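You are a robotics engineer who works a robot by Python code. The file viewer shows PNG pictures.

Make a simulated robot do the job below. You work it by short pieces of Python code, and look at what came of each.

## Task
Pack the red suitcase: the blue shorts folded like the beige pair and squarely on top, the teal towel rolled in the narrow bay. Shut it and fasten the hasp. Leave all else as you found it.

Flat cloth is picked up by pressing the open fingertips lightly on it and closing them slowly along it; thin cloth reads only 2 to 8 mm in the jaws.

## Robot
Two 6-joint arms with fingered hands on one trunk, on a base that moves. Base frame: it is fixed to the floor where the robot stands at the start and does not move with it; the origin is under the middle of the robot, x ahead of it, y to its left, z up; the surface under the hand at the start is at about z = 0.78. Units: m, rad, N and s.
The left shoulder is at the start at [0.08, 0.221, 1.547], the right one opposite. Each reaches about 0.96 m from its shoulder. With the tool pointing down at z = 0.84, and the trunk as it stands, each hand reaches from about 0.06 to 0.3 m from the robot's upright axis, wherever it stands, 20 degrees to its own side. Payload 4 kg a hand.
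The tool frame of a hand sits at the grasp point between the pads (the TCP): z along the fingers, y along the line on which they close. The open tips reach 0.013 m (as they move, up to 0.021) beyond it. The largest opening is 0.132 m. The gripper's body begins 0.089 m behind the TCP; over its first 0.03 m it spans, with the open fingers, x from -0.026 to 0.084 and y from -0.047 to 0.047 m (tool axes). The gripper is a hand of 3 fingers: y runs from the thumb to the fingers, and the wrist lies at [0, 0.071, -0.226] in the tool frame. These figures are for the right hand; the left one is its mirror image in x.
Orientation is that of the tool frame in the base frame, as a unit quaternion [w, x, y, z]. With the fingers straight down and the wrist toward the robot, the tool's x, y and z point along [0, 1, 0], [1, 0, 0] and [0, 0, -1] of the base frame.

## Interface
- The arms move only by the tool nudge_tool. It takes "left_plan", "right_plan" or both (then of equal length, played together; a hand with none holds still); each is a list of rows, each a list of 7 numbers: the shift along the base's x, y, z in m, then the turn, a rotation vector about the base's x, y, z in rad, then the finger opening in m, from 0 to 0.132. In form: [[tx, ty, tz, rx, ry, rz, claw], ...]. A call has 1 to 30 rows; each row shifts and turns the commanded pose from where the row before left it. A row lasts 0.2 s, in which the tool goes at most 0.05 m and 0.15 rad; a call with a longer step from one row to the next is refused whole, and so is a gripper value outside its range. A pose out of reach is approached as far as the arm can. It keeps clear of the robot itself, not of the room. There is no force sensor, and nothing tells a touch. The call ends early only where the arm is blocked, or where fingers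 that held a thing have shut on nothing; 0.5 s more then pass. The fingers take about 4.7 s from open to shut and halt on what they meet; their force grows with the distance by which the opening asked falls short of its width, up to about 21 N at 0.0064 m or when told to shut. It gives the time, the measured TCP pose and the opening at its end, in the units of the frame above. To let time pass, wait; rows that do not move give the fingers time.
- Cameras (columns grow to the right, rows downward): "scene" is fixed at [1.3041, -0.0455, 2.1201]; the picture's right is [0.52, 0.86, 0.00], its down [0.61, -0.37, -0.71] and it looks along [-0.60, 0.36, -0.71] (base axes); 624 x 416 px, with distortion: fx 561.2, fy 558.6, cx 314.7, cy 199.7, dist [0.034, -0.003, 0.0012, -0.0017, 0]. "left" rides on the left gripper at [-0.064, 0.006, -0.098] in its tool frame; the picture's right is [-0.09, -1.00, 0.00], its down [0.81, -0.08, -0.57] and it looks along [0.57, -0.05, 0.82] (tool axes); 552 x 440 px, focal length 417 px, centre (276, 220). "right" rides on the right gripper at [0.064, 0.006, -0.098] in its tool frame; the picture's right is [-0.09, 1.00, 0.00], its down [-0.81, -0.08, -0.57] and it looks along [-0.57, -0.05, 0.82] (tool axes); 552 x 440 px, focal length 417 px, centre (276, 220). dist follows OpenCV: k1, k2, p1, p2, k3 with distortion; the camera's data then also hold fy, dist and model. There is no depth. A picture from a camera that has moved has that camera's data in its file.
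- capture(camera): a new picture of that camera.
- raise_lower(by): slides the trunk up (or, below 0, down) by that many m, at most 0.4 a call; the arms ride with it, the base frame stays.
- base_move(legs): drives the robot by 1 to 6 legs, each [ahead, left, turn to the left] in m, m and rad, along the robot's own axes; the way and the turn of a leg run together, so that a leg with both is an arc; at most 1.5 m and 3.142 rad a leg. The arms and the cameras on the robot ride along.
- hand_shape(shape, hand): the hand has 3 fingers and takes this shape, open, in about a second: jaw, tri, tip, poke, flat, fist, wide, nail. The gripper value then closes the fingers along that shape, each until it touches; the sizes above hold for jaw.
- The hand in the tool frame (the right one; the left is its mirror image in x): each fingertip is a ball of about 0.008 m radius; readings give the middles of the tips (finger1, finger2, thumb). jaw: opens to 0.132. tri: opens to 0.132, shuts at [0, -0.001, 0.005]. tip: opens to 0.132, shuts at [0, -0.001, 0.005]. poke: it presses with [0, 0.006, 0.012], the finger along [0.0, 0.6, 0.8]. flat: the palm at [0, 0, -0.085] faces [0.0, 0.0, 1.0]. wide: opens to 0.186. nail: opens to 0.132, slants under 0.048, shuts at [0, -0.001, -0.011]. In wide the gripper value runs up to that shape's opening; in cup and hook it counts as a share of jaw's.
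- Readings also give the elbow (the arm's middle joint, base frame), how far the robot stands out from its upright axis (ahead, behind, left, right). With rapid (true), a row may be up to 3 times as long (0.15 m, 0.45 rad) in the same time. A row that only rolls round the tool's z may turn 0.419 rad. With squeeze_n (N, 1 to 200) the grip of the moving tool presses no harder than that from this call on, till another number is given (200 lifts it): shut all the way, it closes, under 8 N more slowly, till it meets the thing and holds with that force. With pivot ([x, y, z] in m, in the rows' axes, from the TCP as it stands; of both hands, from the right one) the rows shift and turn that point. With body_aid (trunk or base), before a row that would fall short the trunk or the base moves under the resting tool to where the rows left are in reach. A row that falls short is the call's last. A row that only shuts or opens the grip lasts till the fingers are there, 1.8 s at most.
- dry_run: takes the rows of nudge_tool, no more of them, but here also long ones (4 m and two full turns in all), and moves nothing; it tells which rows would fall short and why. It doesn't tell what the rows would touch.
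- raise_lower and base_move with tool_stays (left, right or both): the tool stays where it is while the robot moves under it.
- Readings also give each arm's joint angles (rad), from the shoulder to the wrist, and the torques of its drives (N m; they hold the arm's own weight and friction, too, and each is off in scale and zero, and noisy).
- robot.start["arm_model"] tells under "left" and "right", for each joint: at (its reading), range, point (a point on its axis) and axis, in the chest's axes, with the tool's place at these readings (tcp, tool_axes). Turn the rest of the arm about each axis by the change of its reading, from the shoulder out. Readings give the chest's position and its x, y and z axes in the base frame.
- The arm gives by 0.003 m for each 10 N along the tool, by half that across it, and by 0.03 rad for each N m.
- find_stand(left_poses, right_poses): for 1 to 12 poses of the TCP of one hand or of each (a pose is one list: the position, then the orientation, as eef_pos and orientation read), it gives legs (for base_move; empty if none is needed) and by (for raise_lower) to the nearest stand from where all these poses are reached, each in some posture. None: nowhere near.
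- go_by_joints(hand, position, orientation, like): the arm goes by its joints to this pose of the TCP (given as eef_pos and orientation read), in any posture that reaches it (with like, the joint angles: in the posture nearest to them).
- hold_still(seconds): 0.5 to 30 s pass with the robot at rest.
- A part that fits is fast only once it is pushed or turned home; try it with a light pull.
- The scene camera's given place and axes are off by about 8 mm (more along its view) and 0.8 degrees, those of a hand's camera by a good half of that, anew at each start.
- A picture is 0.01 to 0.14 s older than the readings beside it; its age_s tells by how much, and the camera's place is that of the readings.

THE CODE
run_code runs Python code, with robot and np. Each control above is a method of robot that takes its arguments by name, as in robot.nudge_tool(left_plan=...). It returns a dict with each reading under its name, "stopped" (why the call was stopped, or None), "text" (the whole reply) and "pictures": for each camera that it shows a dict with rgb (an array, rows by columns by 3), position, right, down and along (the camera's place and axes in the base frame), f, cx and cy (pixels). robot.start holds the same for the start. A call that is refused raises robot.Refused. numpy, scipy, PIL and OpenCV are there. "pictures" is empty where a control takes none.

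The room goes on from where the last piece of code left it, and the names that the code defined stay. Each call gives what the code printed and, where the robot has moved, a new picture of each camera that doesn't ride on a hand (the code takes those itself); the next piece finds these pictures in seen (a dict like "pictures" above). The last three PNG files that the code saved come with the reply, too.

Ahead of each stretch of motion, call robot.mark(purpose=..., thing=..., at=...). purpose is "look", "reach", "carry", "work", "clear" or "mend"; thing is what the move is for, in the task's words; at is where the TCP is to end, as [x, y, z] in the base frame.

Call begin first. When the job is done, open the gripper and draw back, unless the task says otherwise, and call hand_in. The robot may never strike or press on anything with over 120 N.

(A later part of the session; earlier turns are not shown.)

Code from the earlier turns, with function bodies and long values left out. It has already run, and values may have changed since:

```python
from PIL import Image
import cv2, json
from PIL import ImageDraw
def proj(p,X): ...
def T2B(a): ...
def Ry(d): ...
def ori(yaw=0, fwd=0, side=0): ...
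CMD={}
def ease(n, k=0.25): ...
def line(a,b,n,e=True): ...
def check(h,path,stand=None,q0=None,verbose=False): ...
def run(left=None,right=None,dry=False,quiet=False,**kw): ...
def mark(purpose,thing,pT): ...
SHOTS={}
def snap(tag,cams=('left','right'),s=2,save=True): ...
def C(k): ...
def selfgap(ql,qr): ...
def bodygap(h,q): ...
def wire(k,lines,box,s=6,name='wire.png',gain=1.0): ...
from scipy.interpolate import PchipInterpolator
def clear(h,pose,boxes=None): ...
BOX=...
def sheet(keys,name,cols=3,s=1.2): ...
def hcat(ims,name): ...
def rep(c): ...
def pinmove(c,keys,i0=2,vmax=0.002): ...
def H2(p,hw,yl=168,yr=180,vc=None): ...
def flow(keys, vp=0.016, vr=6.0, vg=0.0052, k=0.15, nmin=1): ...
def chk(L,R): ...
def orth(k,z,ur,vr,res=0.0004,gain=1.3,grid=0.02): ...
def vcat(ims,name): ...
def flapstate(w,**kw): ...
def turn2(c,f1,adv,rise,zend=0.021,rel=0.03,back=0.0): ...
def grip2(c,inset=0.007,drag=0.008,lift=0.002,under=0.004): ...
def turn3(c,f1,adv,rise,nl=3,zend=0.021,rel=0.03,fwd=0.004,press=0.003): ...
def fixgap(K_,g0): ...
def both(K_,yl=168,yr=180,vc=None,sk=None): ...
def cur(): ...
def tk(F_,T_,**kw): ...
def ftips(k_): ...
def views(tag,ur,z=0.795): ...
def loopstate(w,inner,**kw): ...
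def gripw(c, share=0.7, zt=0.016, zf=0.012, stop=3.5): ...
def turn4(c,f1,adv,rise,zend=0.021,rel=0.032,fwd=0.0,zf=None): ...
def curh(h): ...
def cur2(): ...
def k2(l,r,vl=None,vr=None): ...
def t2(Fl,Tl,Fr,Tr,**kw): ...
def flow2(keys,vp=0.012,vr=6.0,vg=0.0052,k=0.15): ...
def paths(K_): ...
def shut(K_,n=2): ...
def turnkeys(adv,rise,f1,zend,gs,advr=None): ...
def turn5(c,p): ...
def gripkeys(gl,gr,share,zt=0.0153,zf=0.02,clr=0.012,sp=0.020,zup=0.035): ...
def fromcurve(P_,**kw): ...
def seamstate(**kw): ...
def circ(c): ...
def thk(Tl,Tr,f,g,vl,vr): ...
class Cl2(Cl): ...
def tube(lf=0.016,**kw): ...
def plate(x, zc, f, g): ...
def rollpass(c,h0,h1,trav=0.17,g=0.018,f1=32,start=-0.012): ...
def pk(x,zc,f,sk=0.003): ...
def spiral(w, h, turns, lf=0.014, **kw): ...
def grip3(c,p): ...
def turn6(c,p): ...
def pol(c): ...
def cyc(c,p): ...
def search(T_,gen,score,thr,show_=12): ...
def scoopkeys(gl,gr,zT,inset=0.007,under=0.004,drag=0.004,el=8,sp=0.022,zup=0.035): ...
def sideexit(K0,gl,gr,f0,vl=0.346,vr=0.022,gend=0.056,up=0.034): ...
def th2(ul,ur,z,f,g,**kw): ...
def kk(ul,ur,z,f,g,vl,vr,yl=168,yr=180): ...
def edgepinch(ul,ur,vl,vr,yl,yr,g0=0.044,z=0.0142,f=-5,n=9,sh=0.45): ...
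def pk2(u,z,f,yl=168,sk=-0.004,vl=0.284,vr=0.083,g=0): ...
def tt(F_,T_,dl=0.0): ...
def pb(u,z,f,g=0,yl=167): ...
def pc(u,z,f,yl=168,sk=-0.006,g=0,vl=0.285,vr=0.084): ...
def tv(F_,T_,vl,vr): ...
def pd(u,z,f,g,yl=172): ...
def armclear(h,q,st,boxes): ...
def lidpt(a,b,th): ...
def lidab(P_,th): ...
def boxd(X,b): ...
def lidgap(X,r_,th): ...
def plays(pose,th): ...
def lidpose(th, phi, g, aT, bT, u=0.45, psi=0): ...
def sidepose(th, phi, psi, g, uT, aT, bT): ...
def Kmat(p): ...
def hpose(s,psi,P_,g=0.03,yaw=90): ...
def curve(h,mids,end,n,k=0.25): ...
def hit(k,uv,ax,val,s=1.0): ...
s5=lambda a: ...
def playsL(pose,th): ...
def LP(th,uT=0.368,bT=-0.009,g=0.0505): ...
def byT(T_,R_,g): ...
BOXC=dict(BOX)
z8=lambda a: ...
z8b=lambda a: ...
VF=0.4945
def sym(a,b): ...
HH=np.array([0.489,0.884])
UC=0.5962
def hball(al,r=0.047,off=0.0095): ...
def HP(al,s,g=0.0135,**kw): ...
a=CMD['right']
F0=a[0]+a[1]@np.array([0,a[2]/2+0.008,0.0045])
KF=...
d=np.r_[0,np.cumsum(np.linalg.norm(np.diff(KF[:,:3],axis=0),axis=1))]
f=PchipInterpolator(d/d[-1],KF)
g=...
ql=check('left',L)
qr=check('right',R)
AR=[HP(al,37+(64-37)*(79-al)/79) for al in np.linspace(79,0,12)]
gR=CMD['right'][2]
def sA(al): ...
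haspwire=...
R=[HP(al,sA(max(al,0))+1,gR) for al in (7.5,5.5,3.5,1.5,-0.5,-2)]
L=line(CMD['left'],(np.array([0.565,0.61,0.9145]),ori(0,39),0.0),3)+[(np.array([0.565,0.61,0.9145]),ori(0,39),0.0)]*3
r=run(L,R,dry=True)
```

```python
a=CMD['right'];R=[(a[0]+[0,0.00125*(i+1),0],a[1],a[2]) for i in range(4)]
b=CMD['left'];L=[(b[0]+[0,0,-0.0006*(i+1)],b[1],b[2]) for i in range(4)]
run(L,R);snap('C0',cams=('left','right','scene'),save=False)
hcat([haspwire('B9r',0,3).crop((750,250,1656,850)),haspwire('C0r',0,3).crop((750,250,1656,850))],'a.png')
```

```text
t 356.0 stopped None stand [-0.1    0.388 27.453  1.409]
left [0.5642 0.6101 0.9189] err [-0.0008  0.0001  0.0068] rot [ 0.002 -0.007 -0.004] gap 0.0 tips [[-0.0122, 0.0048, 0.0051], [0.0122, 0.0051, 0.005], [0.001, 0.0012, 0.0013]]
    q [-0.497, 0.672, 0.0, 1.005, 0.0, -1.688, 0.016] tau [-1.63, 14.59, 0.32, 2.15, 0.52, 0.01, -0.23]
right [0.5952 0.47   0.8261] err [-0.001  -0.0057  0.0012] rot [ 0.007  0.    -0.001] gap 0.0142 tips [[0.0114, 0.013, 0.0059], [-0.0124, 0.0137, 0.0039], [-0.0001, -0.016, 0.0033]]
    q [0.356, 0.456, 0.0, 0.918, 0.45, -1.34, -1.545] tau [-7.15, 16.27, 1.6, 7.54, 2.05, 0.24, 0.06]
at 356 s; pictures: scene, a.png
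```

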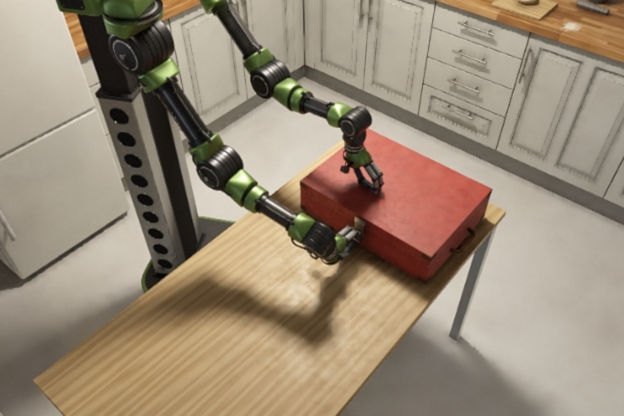

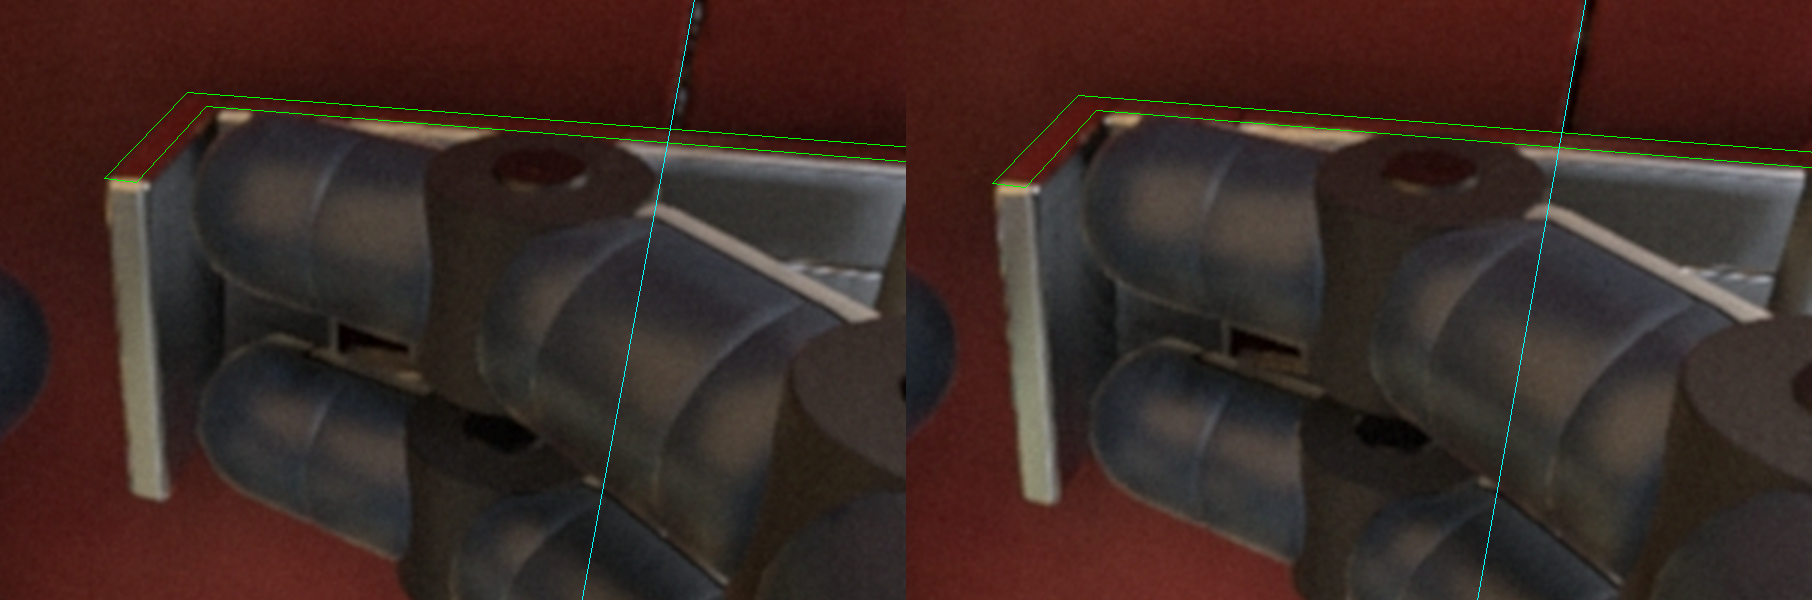

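```python
ims=[robot.capture(camera='right')['pictures']['right']['rgb'].astype(float) for i in range(10)]
SHOTS['C0r']['rgb']=np.mean(ims,0).astype(np.uint8)
def prof(k,u,vr=(0.455,0.505),zr=(0.81,0.90),res=0.00008,gain=2.0):
    p=C(k);vs=np.arange(vr[0],vr[1],res);zs=np.arange(zr[1],zr[0],-res);V,Zz=np.meshgrid(vs,zs)
    uv=proj(p,T2B(np.c_[np.full(V.size,u),V.ravel(),Zz.ravel()])).astype(np.float32).reshape(V.shape+(2,))
    im=np.clip(cv2.remap(p['rgb'],uv[...,0],uv[...,1],cv2.INTER_CUBIC).astype(float)*gain,0,255).astype(np.uint8);I_=Image.fromarray(im);d=ImageDraw.Draw(I_,'RGBA')
    for x in np.arange(np.ceil(vr[0]/0.005)*0.005,vr[1],0.005): d.line([((x-vr[0])/res,0),((x-vr[0])/res,I_.height)],fill=(255,255,0,70));d.text(((x-vr[0])/res+2,2),f'{x:.3f}',fill=(255,0,255))
    for z in np.arange(0.81,zr[1],0.01): d.line([(0,(zr[1]-z)/res),(I_.width,(zr[1]-z)/res)],fill=(255,255,0,70));d.text((2,(zr[1]-z)/res-11),f'{z:.2f}',fill=(255,0,255))
    return I_
hcat([prof(k,UC-0.017) for k in ('B8r','B9r','C0r')],'a.png')
```

```text
at 356 s; pictures: a.png
```

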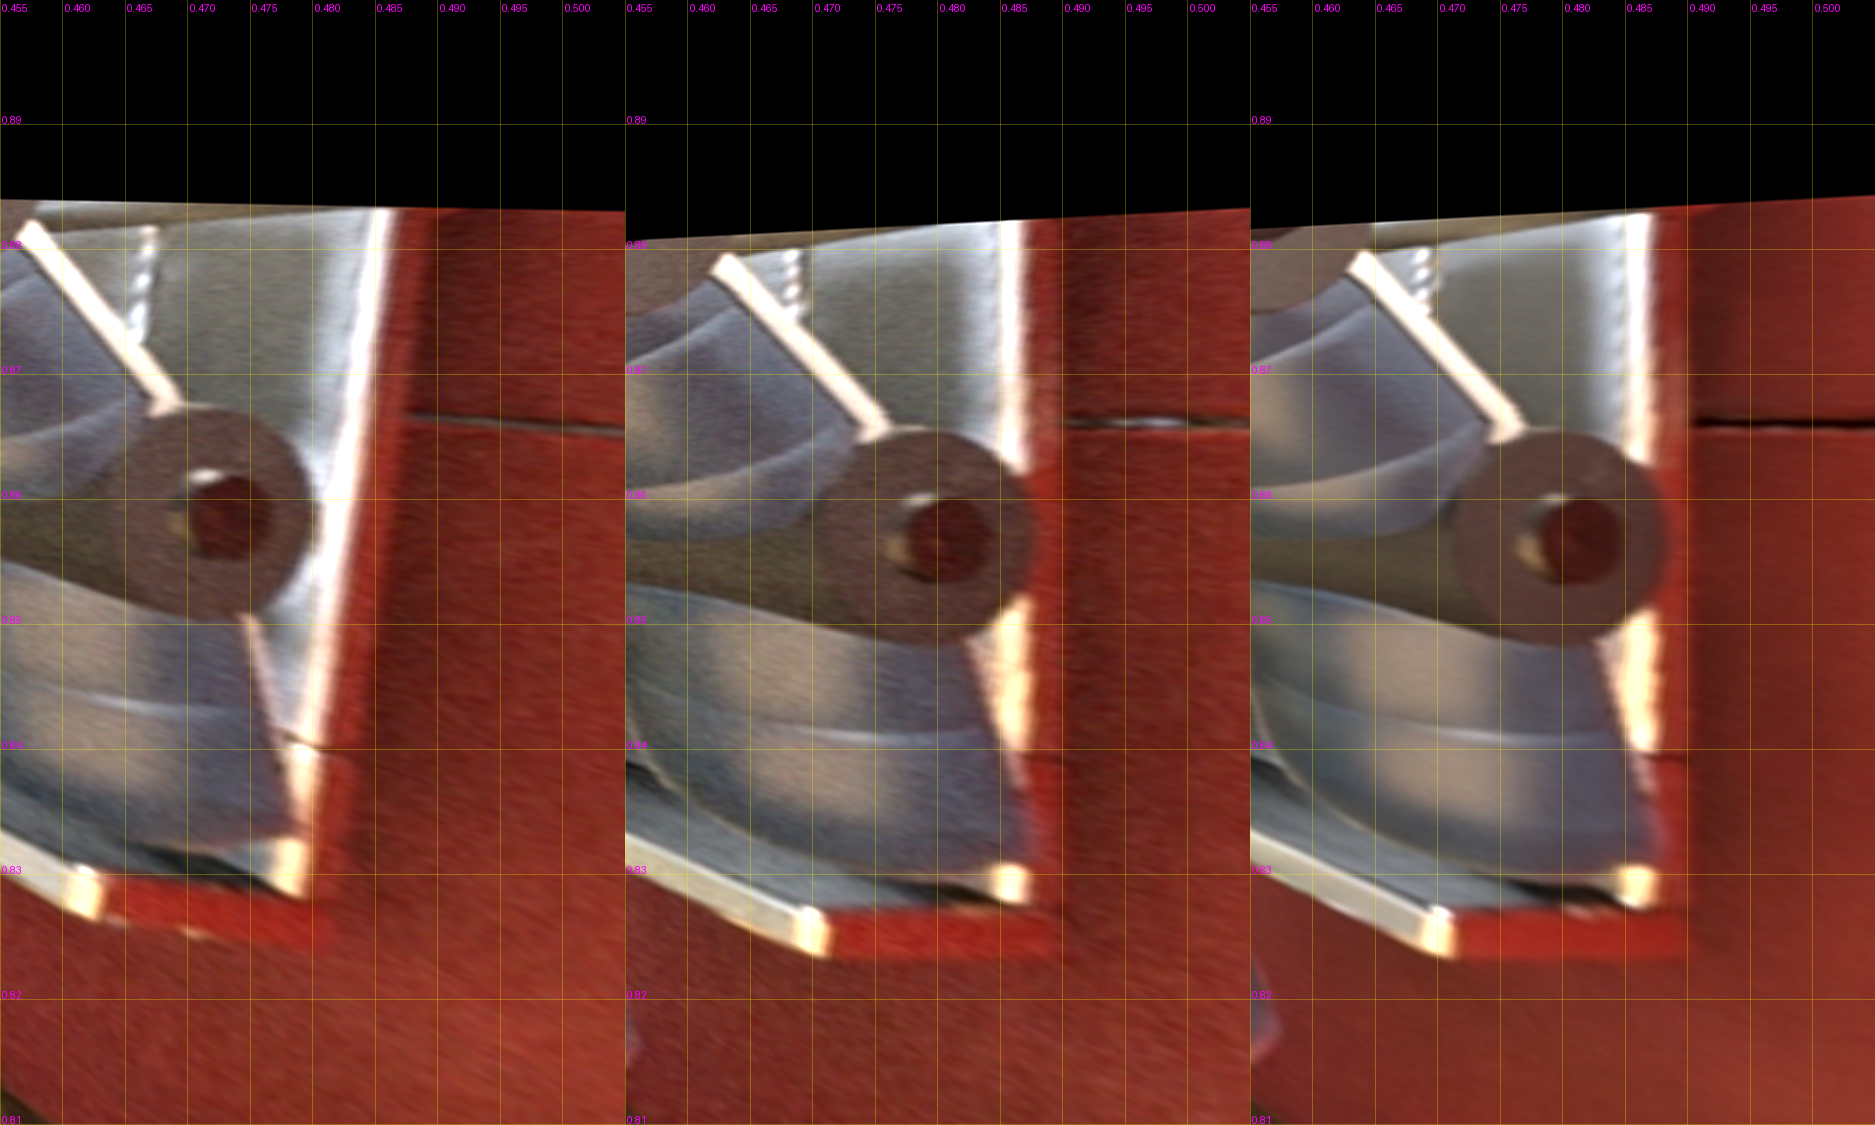

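```python
a=CMD['right'];b=CMD['left'];R=[];L=[];g=a[2];gl=0.0
dv=[-0.005,-0.012,-0.021,-0.032,-0.044,-0.056,-0.066,-0.073];dz=[0.001,0.0018,0.002,0.003,0.006,0.011,0.016,0.020]
dzl=[0.002,0.006,0.011,0.019,0.029,0.040,0.050,0.057]
for i in range(8):
    if i>=3: g+=0.005
    if i>=3: gl=0.0135 if gl==0 else gl+0.005
    R.append((a[0]+[0,dv[i],dz[i]],a[1],g));L.append((b[0]+[-0.004*max(0,i-2)**1.5,0,dzl[i]],ori(0,39+0.8*max(0,i-2)),gl))
check('left',L);check('right',R);print(min(clear('right',p,{'t':BOX['table']}) for p in R),[float(clear('left',p,{'c':BOXC['case']})[0]) for p in L]);r=run(L,R,dry=True)
if 'fall short' not in r['text']:
    mark('clear','hasp',[0.50,0.33,0.94])
    run(L,R);snap('C1',cams=('left','right','scene'),save=False)
    ims=[robot.capture(camera='right')['pictures']['right']['rgb'].astype(float) for i in range(8)];SHOTS['C1r']['rgb']=np.mean(ims,0).astype(np.uint8)
    Image.fromarray(np.clip(C('C1r')['rgb']*1.4,0,255).astype(np.uint8)).resize((1656,1320),Image.LANCZOS).save('a.png');prof('C1r',UC-0.017).save('b.png')
```

```text
left worst margin (rad,row,joint) (np.float64(0.13), 7, 4) max joint step 0.09 end q [-0.49  0.52  1.4   0.   -1.87  0.02]
right worst margin (rad,row,joint) (np.float64(0.54), 7, 4) max joint step 0.03 end q [ 0.48  0.43  1.02  0.44 -1.46 -1.62]
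(np.float64(0.008), 't') [-0.012, -0.012, -0.007, -0.001, 0.007, 0.016, 0.025, 0.03]
left rows 8 max step 0.015 0.014
right rows 8 max step 0.013 0.0
every row is in reach
left fingertips at the last pose, as now bent (base frame): [[0.301, 0.738, 0.969], [0.293, 0.761, 0.969], [0.292, 0.748, 0.969]]
right fingertips at the last pose, as now bent (base frame): [[0.415, 0.582, 0.855], [0.438, 0.589, 0.855], [0.431, 0.574, 0.829]]
t 358.2 stopped None stand [-0.097  0.391 27.478  1.409]
left [0.5202 0.6101 0.9696] err [-0.0001  0.0001  0.0005] rot [-0.     0.004 -0.004] gap 0.0323 tips [[-0.0118, 0.0255, 0.0056], [0.0114, 0.0256, 0.0047], [0.0002, -0.0259, 0.0038]]
    q [-0.503, 0.504, 0.0, 1.428, -0.002, -1.88, 0.017] tau [-1.13, 18.38, 0.46, 7.74, -0.18, 0.43, -0.07]
right [0.5951 0.4031 0.8446] err [-0.0011  0.0004 -0.0003] rot [0.001 0.003 0.001] gap 0.0396 tips [[0.0116, 0.0265, 0.0054], [-0.0124, 0.0275, 0.0057], [0.0006, -0.0281, 0.0041]]
    q [0.485, 0.415, 0.0, 1.045, 0.44, -1.475, -1.625] tau [-0.6, 15.45, 1.72, 7.66, 0.83, -0.37, -0.11]
at 358 s; pictures: scene, a.png, b.png
```

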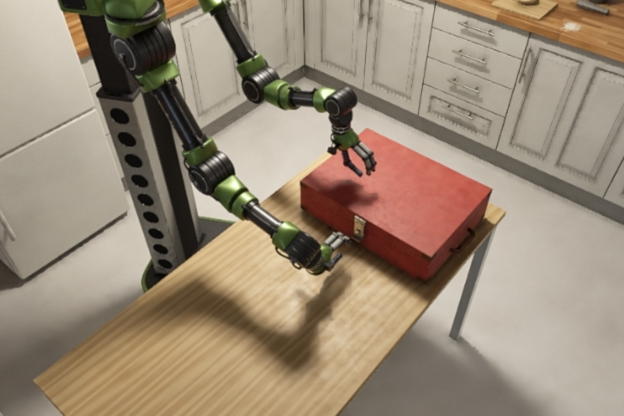

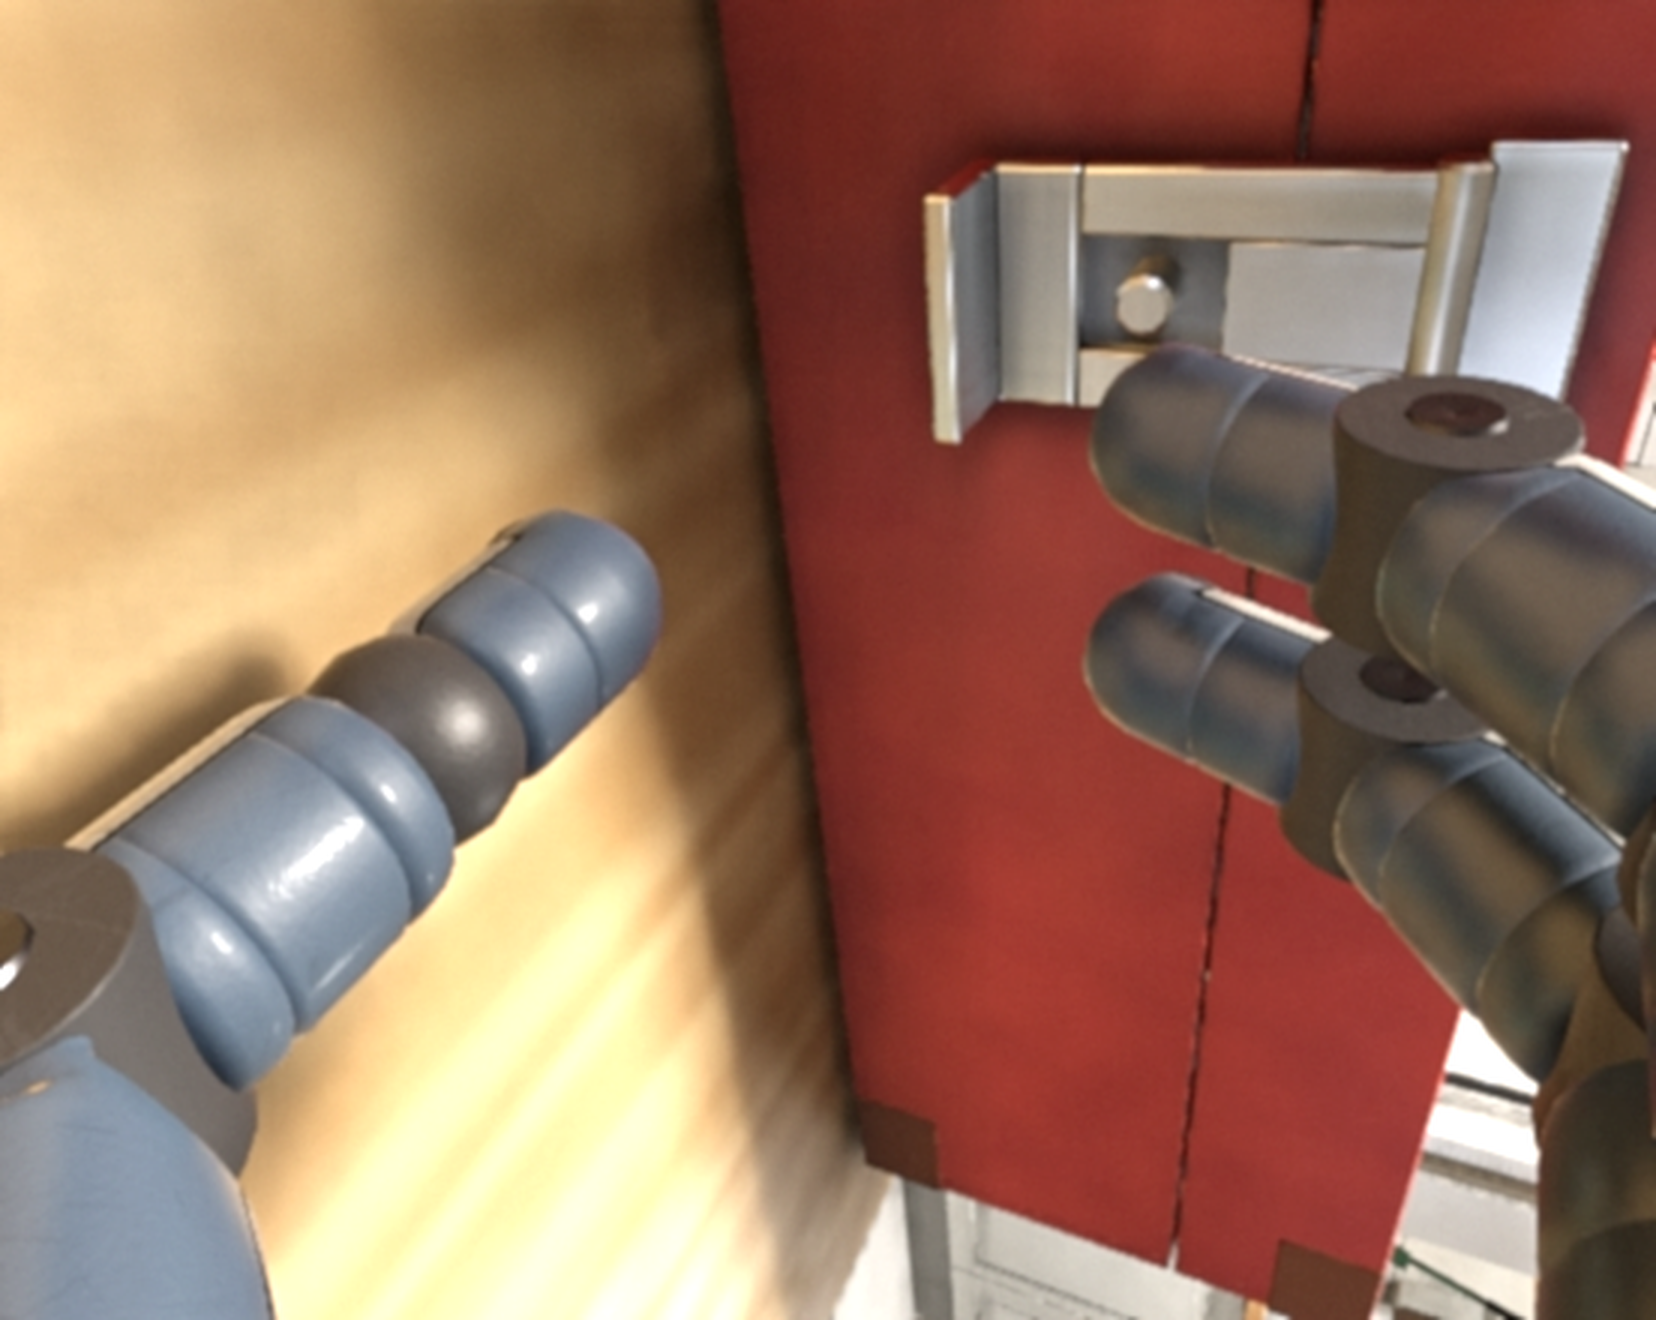

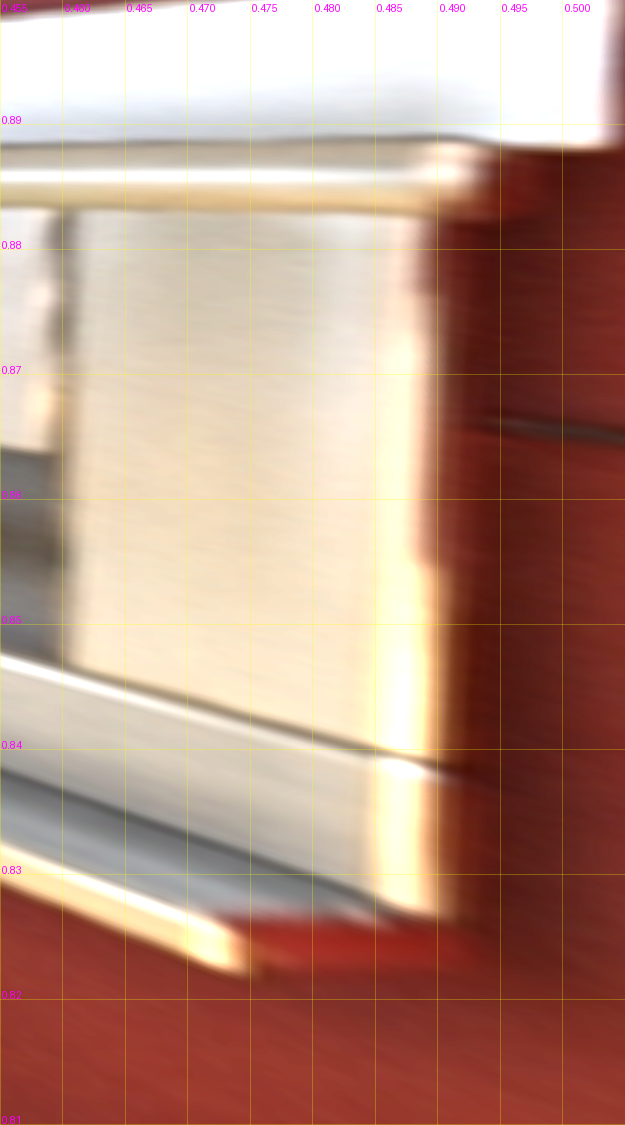

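```python
endL=(np.array([0.31,0.62,1.02]),ori(0,62),0.11);endR=(np.array([0.47,0.30,0.95]),Ry(-25)@ori(90,0,55),0.11)
L=line(CMD['left'],endL,15);R=line(CMD['right'],endR,15)
def lin_gap(P_,g0,g1): n=len(P_);return [(p,R_,g0+(g1-g0)*(i+1)/n) for i,(p,R_,g) in enumerate(P_)]
L=lin_gap(L,CMD['left'][2],0.11);R=lin_gap(R,CMD['right'][2],0.11)
ql=check('left',L);qr=check('right',R);bx={'c':BOXC['case'],'t':BOX['table']}
print(min(selfgap(x,y) for x,y in zip(ql,qr)),min(clear('left',p,bx) for p in L),min(clear('right',p,bx) for p in R),min(bodygap('left',q) for q in ql),min(bodygap('right',q) for q in qr))
r=run(L,R,dry=True)
if 'fall short' not in r['text'] and min(clear('left',p,bx)[0] for p in L)>0.01:
    mark('clear','red suitcase',endR[0])
    run(L,R);snap('C2',cams=('left','right','scene'),save=False)
    hcat([Image.fromarray(C(k)['rgb']).resize((936,624),Image.LANCZOS) for k in ('s0s','C2s')],'a.png')
    wire('C2s',[],(280,110,520,300),s=6,name='w.png',gain=1.1)
```

```text
left worst margin (rad,row,joint) (np.float64(0.1), 5, 4) max joint step 0.09 end q [-0.48 -0.18  2.34  0.   -1.78  0.  ]
right worst margin (rad,row,joint) (np.float64(0.42), 8, 4) max joint step 0.1 end q [ 0.71 -0.11  2.06  0.35 -1.58 -1.79]
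(np.float64(0.23), 'hand', 'hand') (np.float64(0.03), 'c') (np.float64(0.021), 't') 0.012 0.032
left rows 15 max step 0.0176 0.027
right rows 15 max step 0.0157 0.038
every row is in reach
left fingertips at the last pose, as now bent (base frame): [[0.108, 0.681, 1.04], [0.1, 0.703, 1.04], [0.08, 0.684, 0.995]]
right fingertips at the last pose, as now bent (base frame): [[0.32, 0.45, 0.962], [0.341, 0.457, 0.972], [0.36, 0.429, 0.926]]
t 361.7 stopped None stand [-0.1    0.391 27.478  1.409]
left [0.31   0.6204 1.0203] err [-0.      0.0004  0.0003] rot [-0.003  0.003 -0.007] gap 0.1089 tips [[-0.0122, 0.0621, 0.0061], [0.0117, 0.0624, 0.0054], [-0.0001, -0.064, 0.0047]]
    q [-0.485, -0.183, 0.0, 2.335, 0.002, -1.77, 0.0] tau [0.2, 4.78, -0.19, 6.58, -0.05, 0.88, 0.0]
right [0.4694 0.3006 0.9495] err [-0.0006  0.0006 -0.0005] rot [0.003 0.005 0.003] gap 0.1102 tips [[0.0118, 0.0638, 0.0065], [-0.0115, 0.0617, 0.0051], [-0.0003, -0.0643, 0.0043]]
    q [0.714, -0.113, 0.0, 2.053, 0.358, -1.576, -1.799] tau [-0.62, 4.48, 1.61, 8.5, 0.75, 0.02, -0.03]
at 362 s; pictures: scene, a.png, w.png
```

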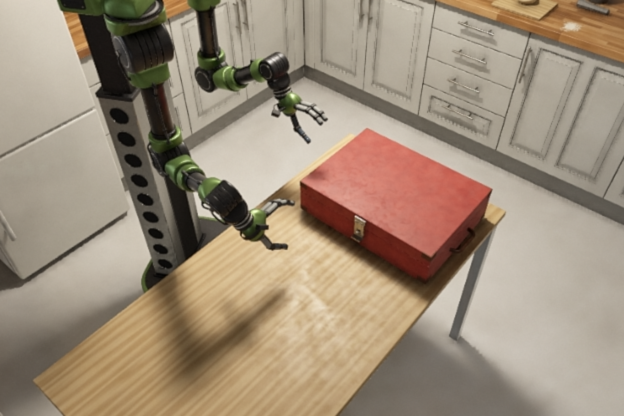

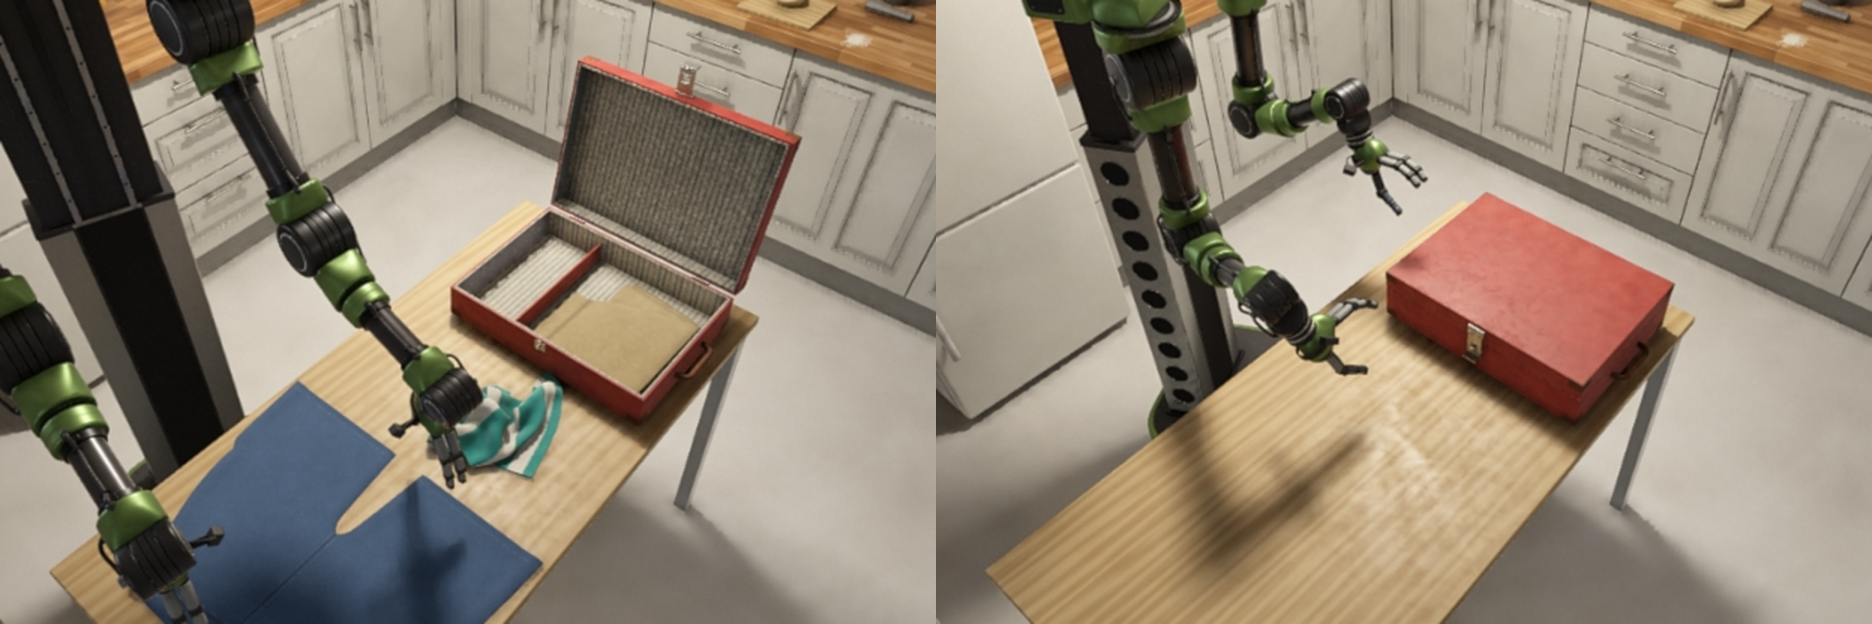

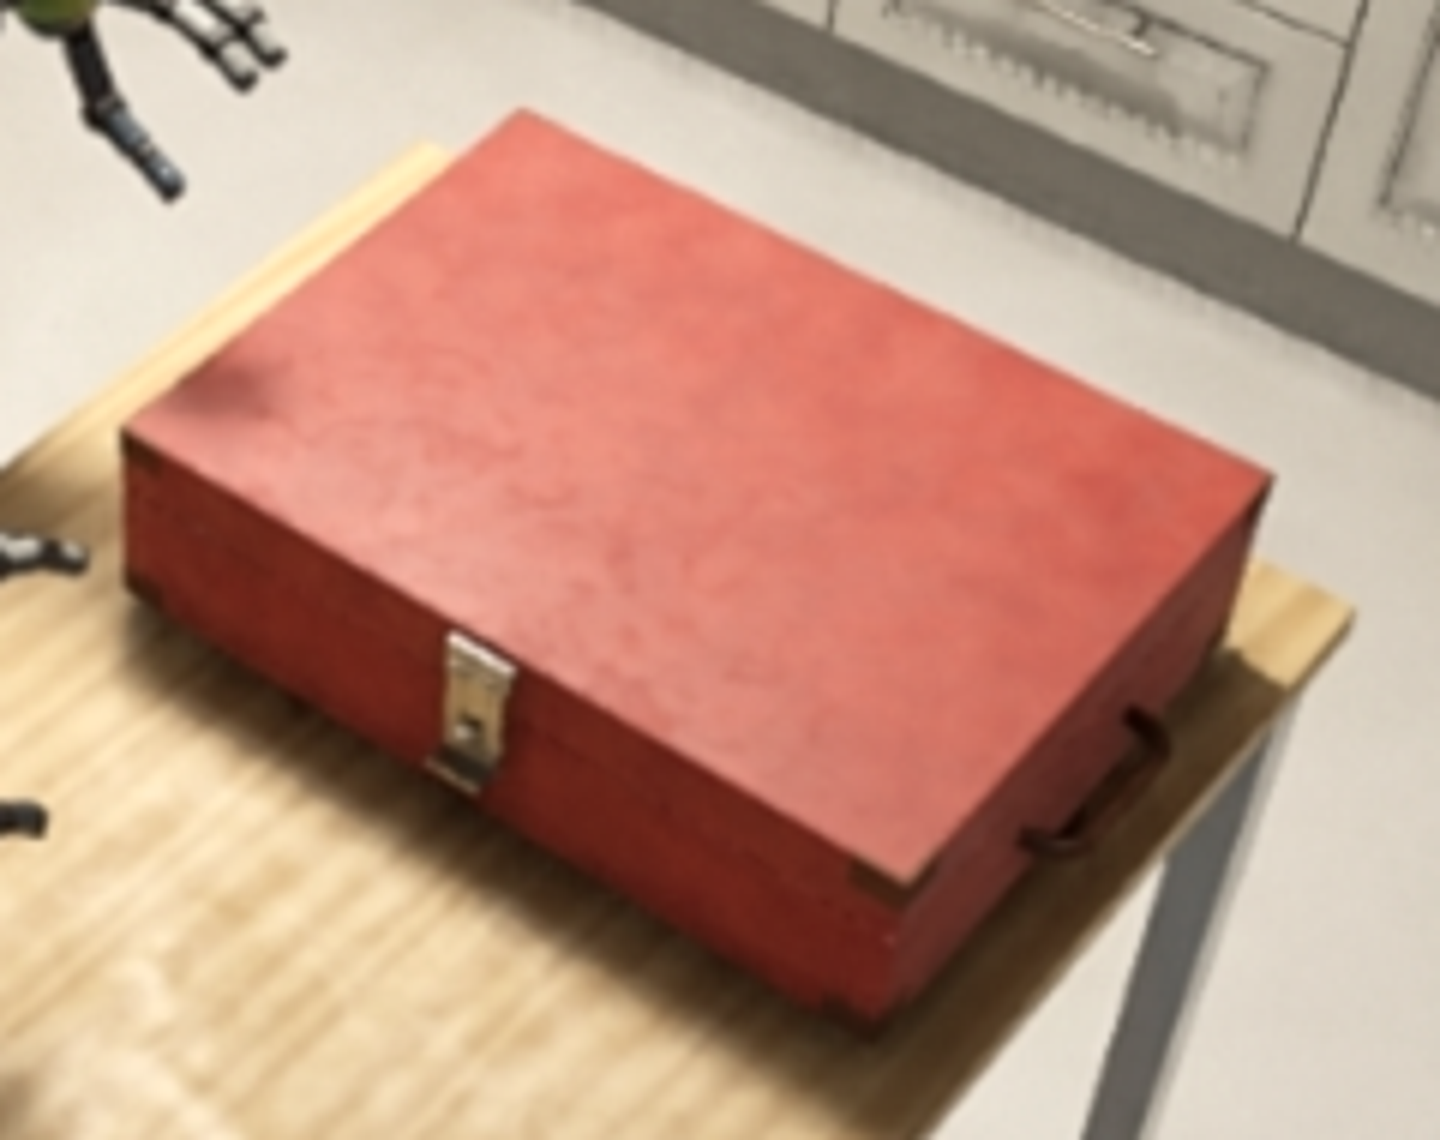

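Request:
hand_in()

```text
Handed in.
```

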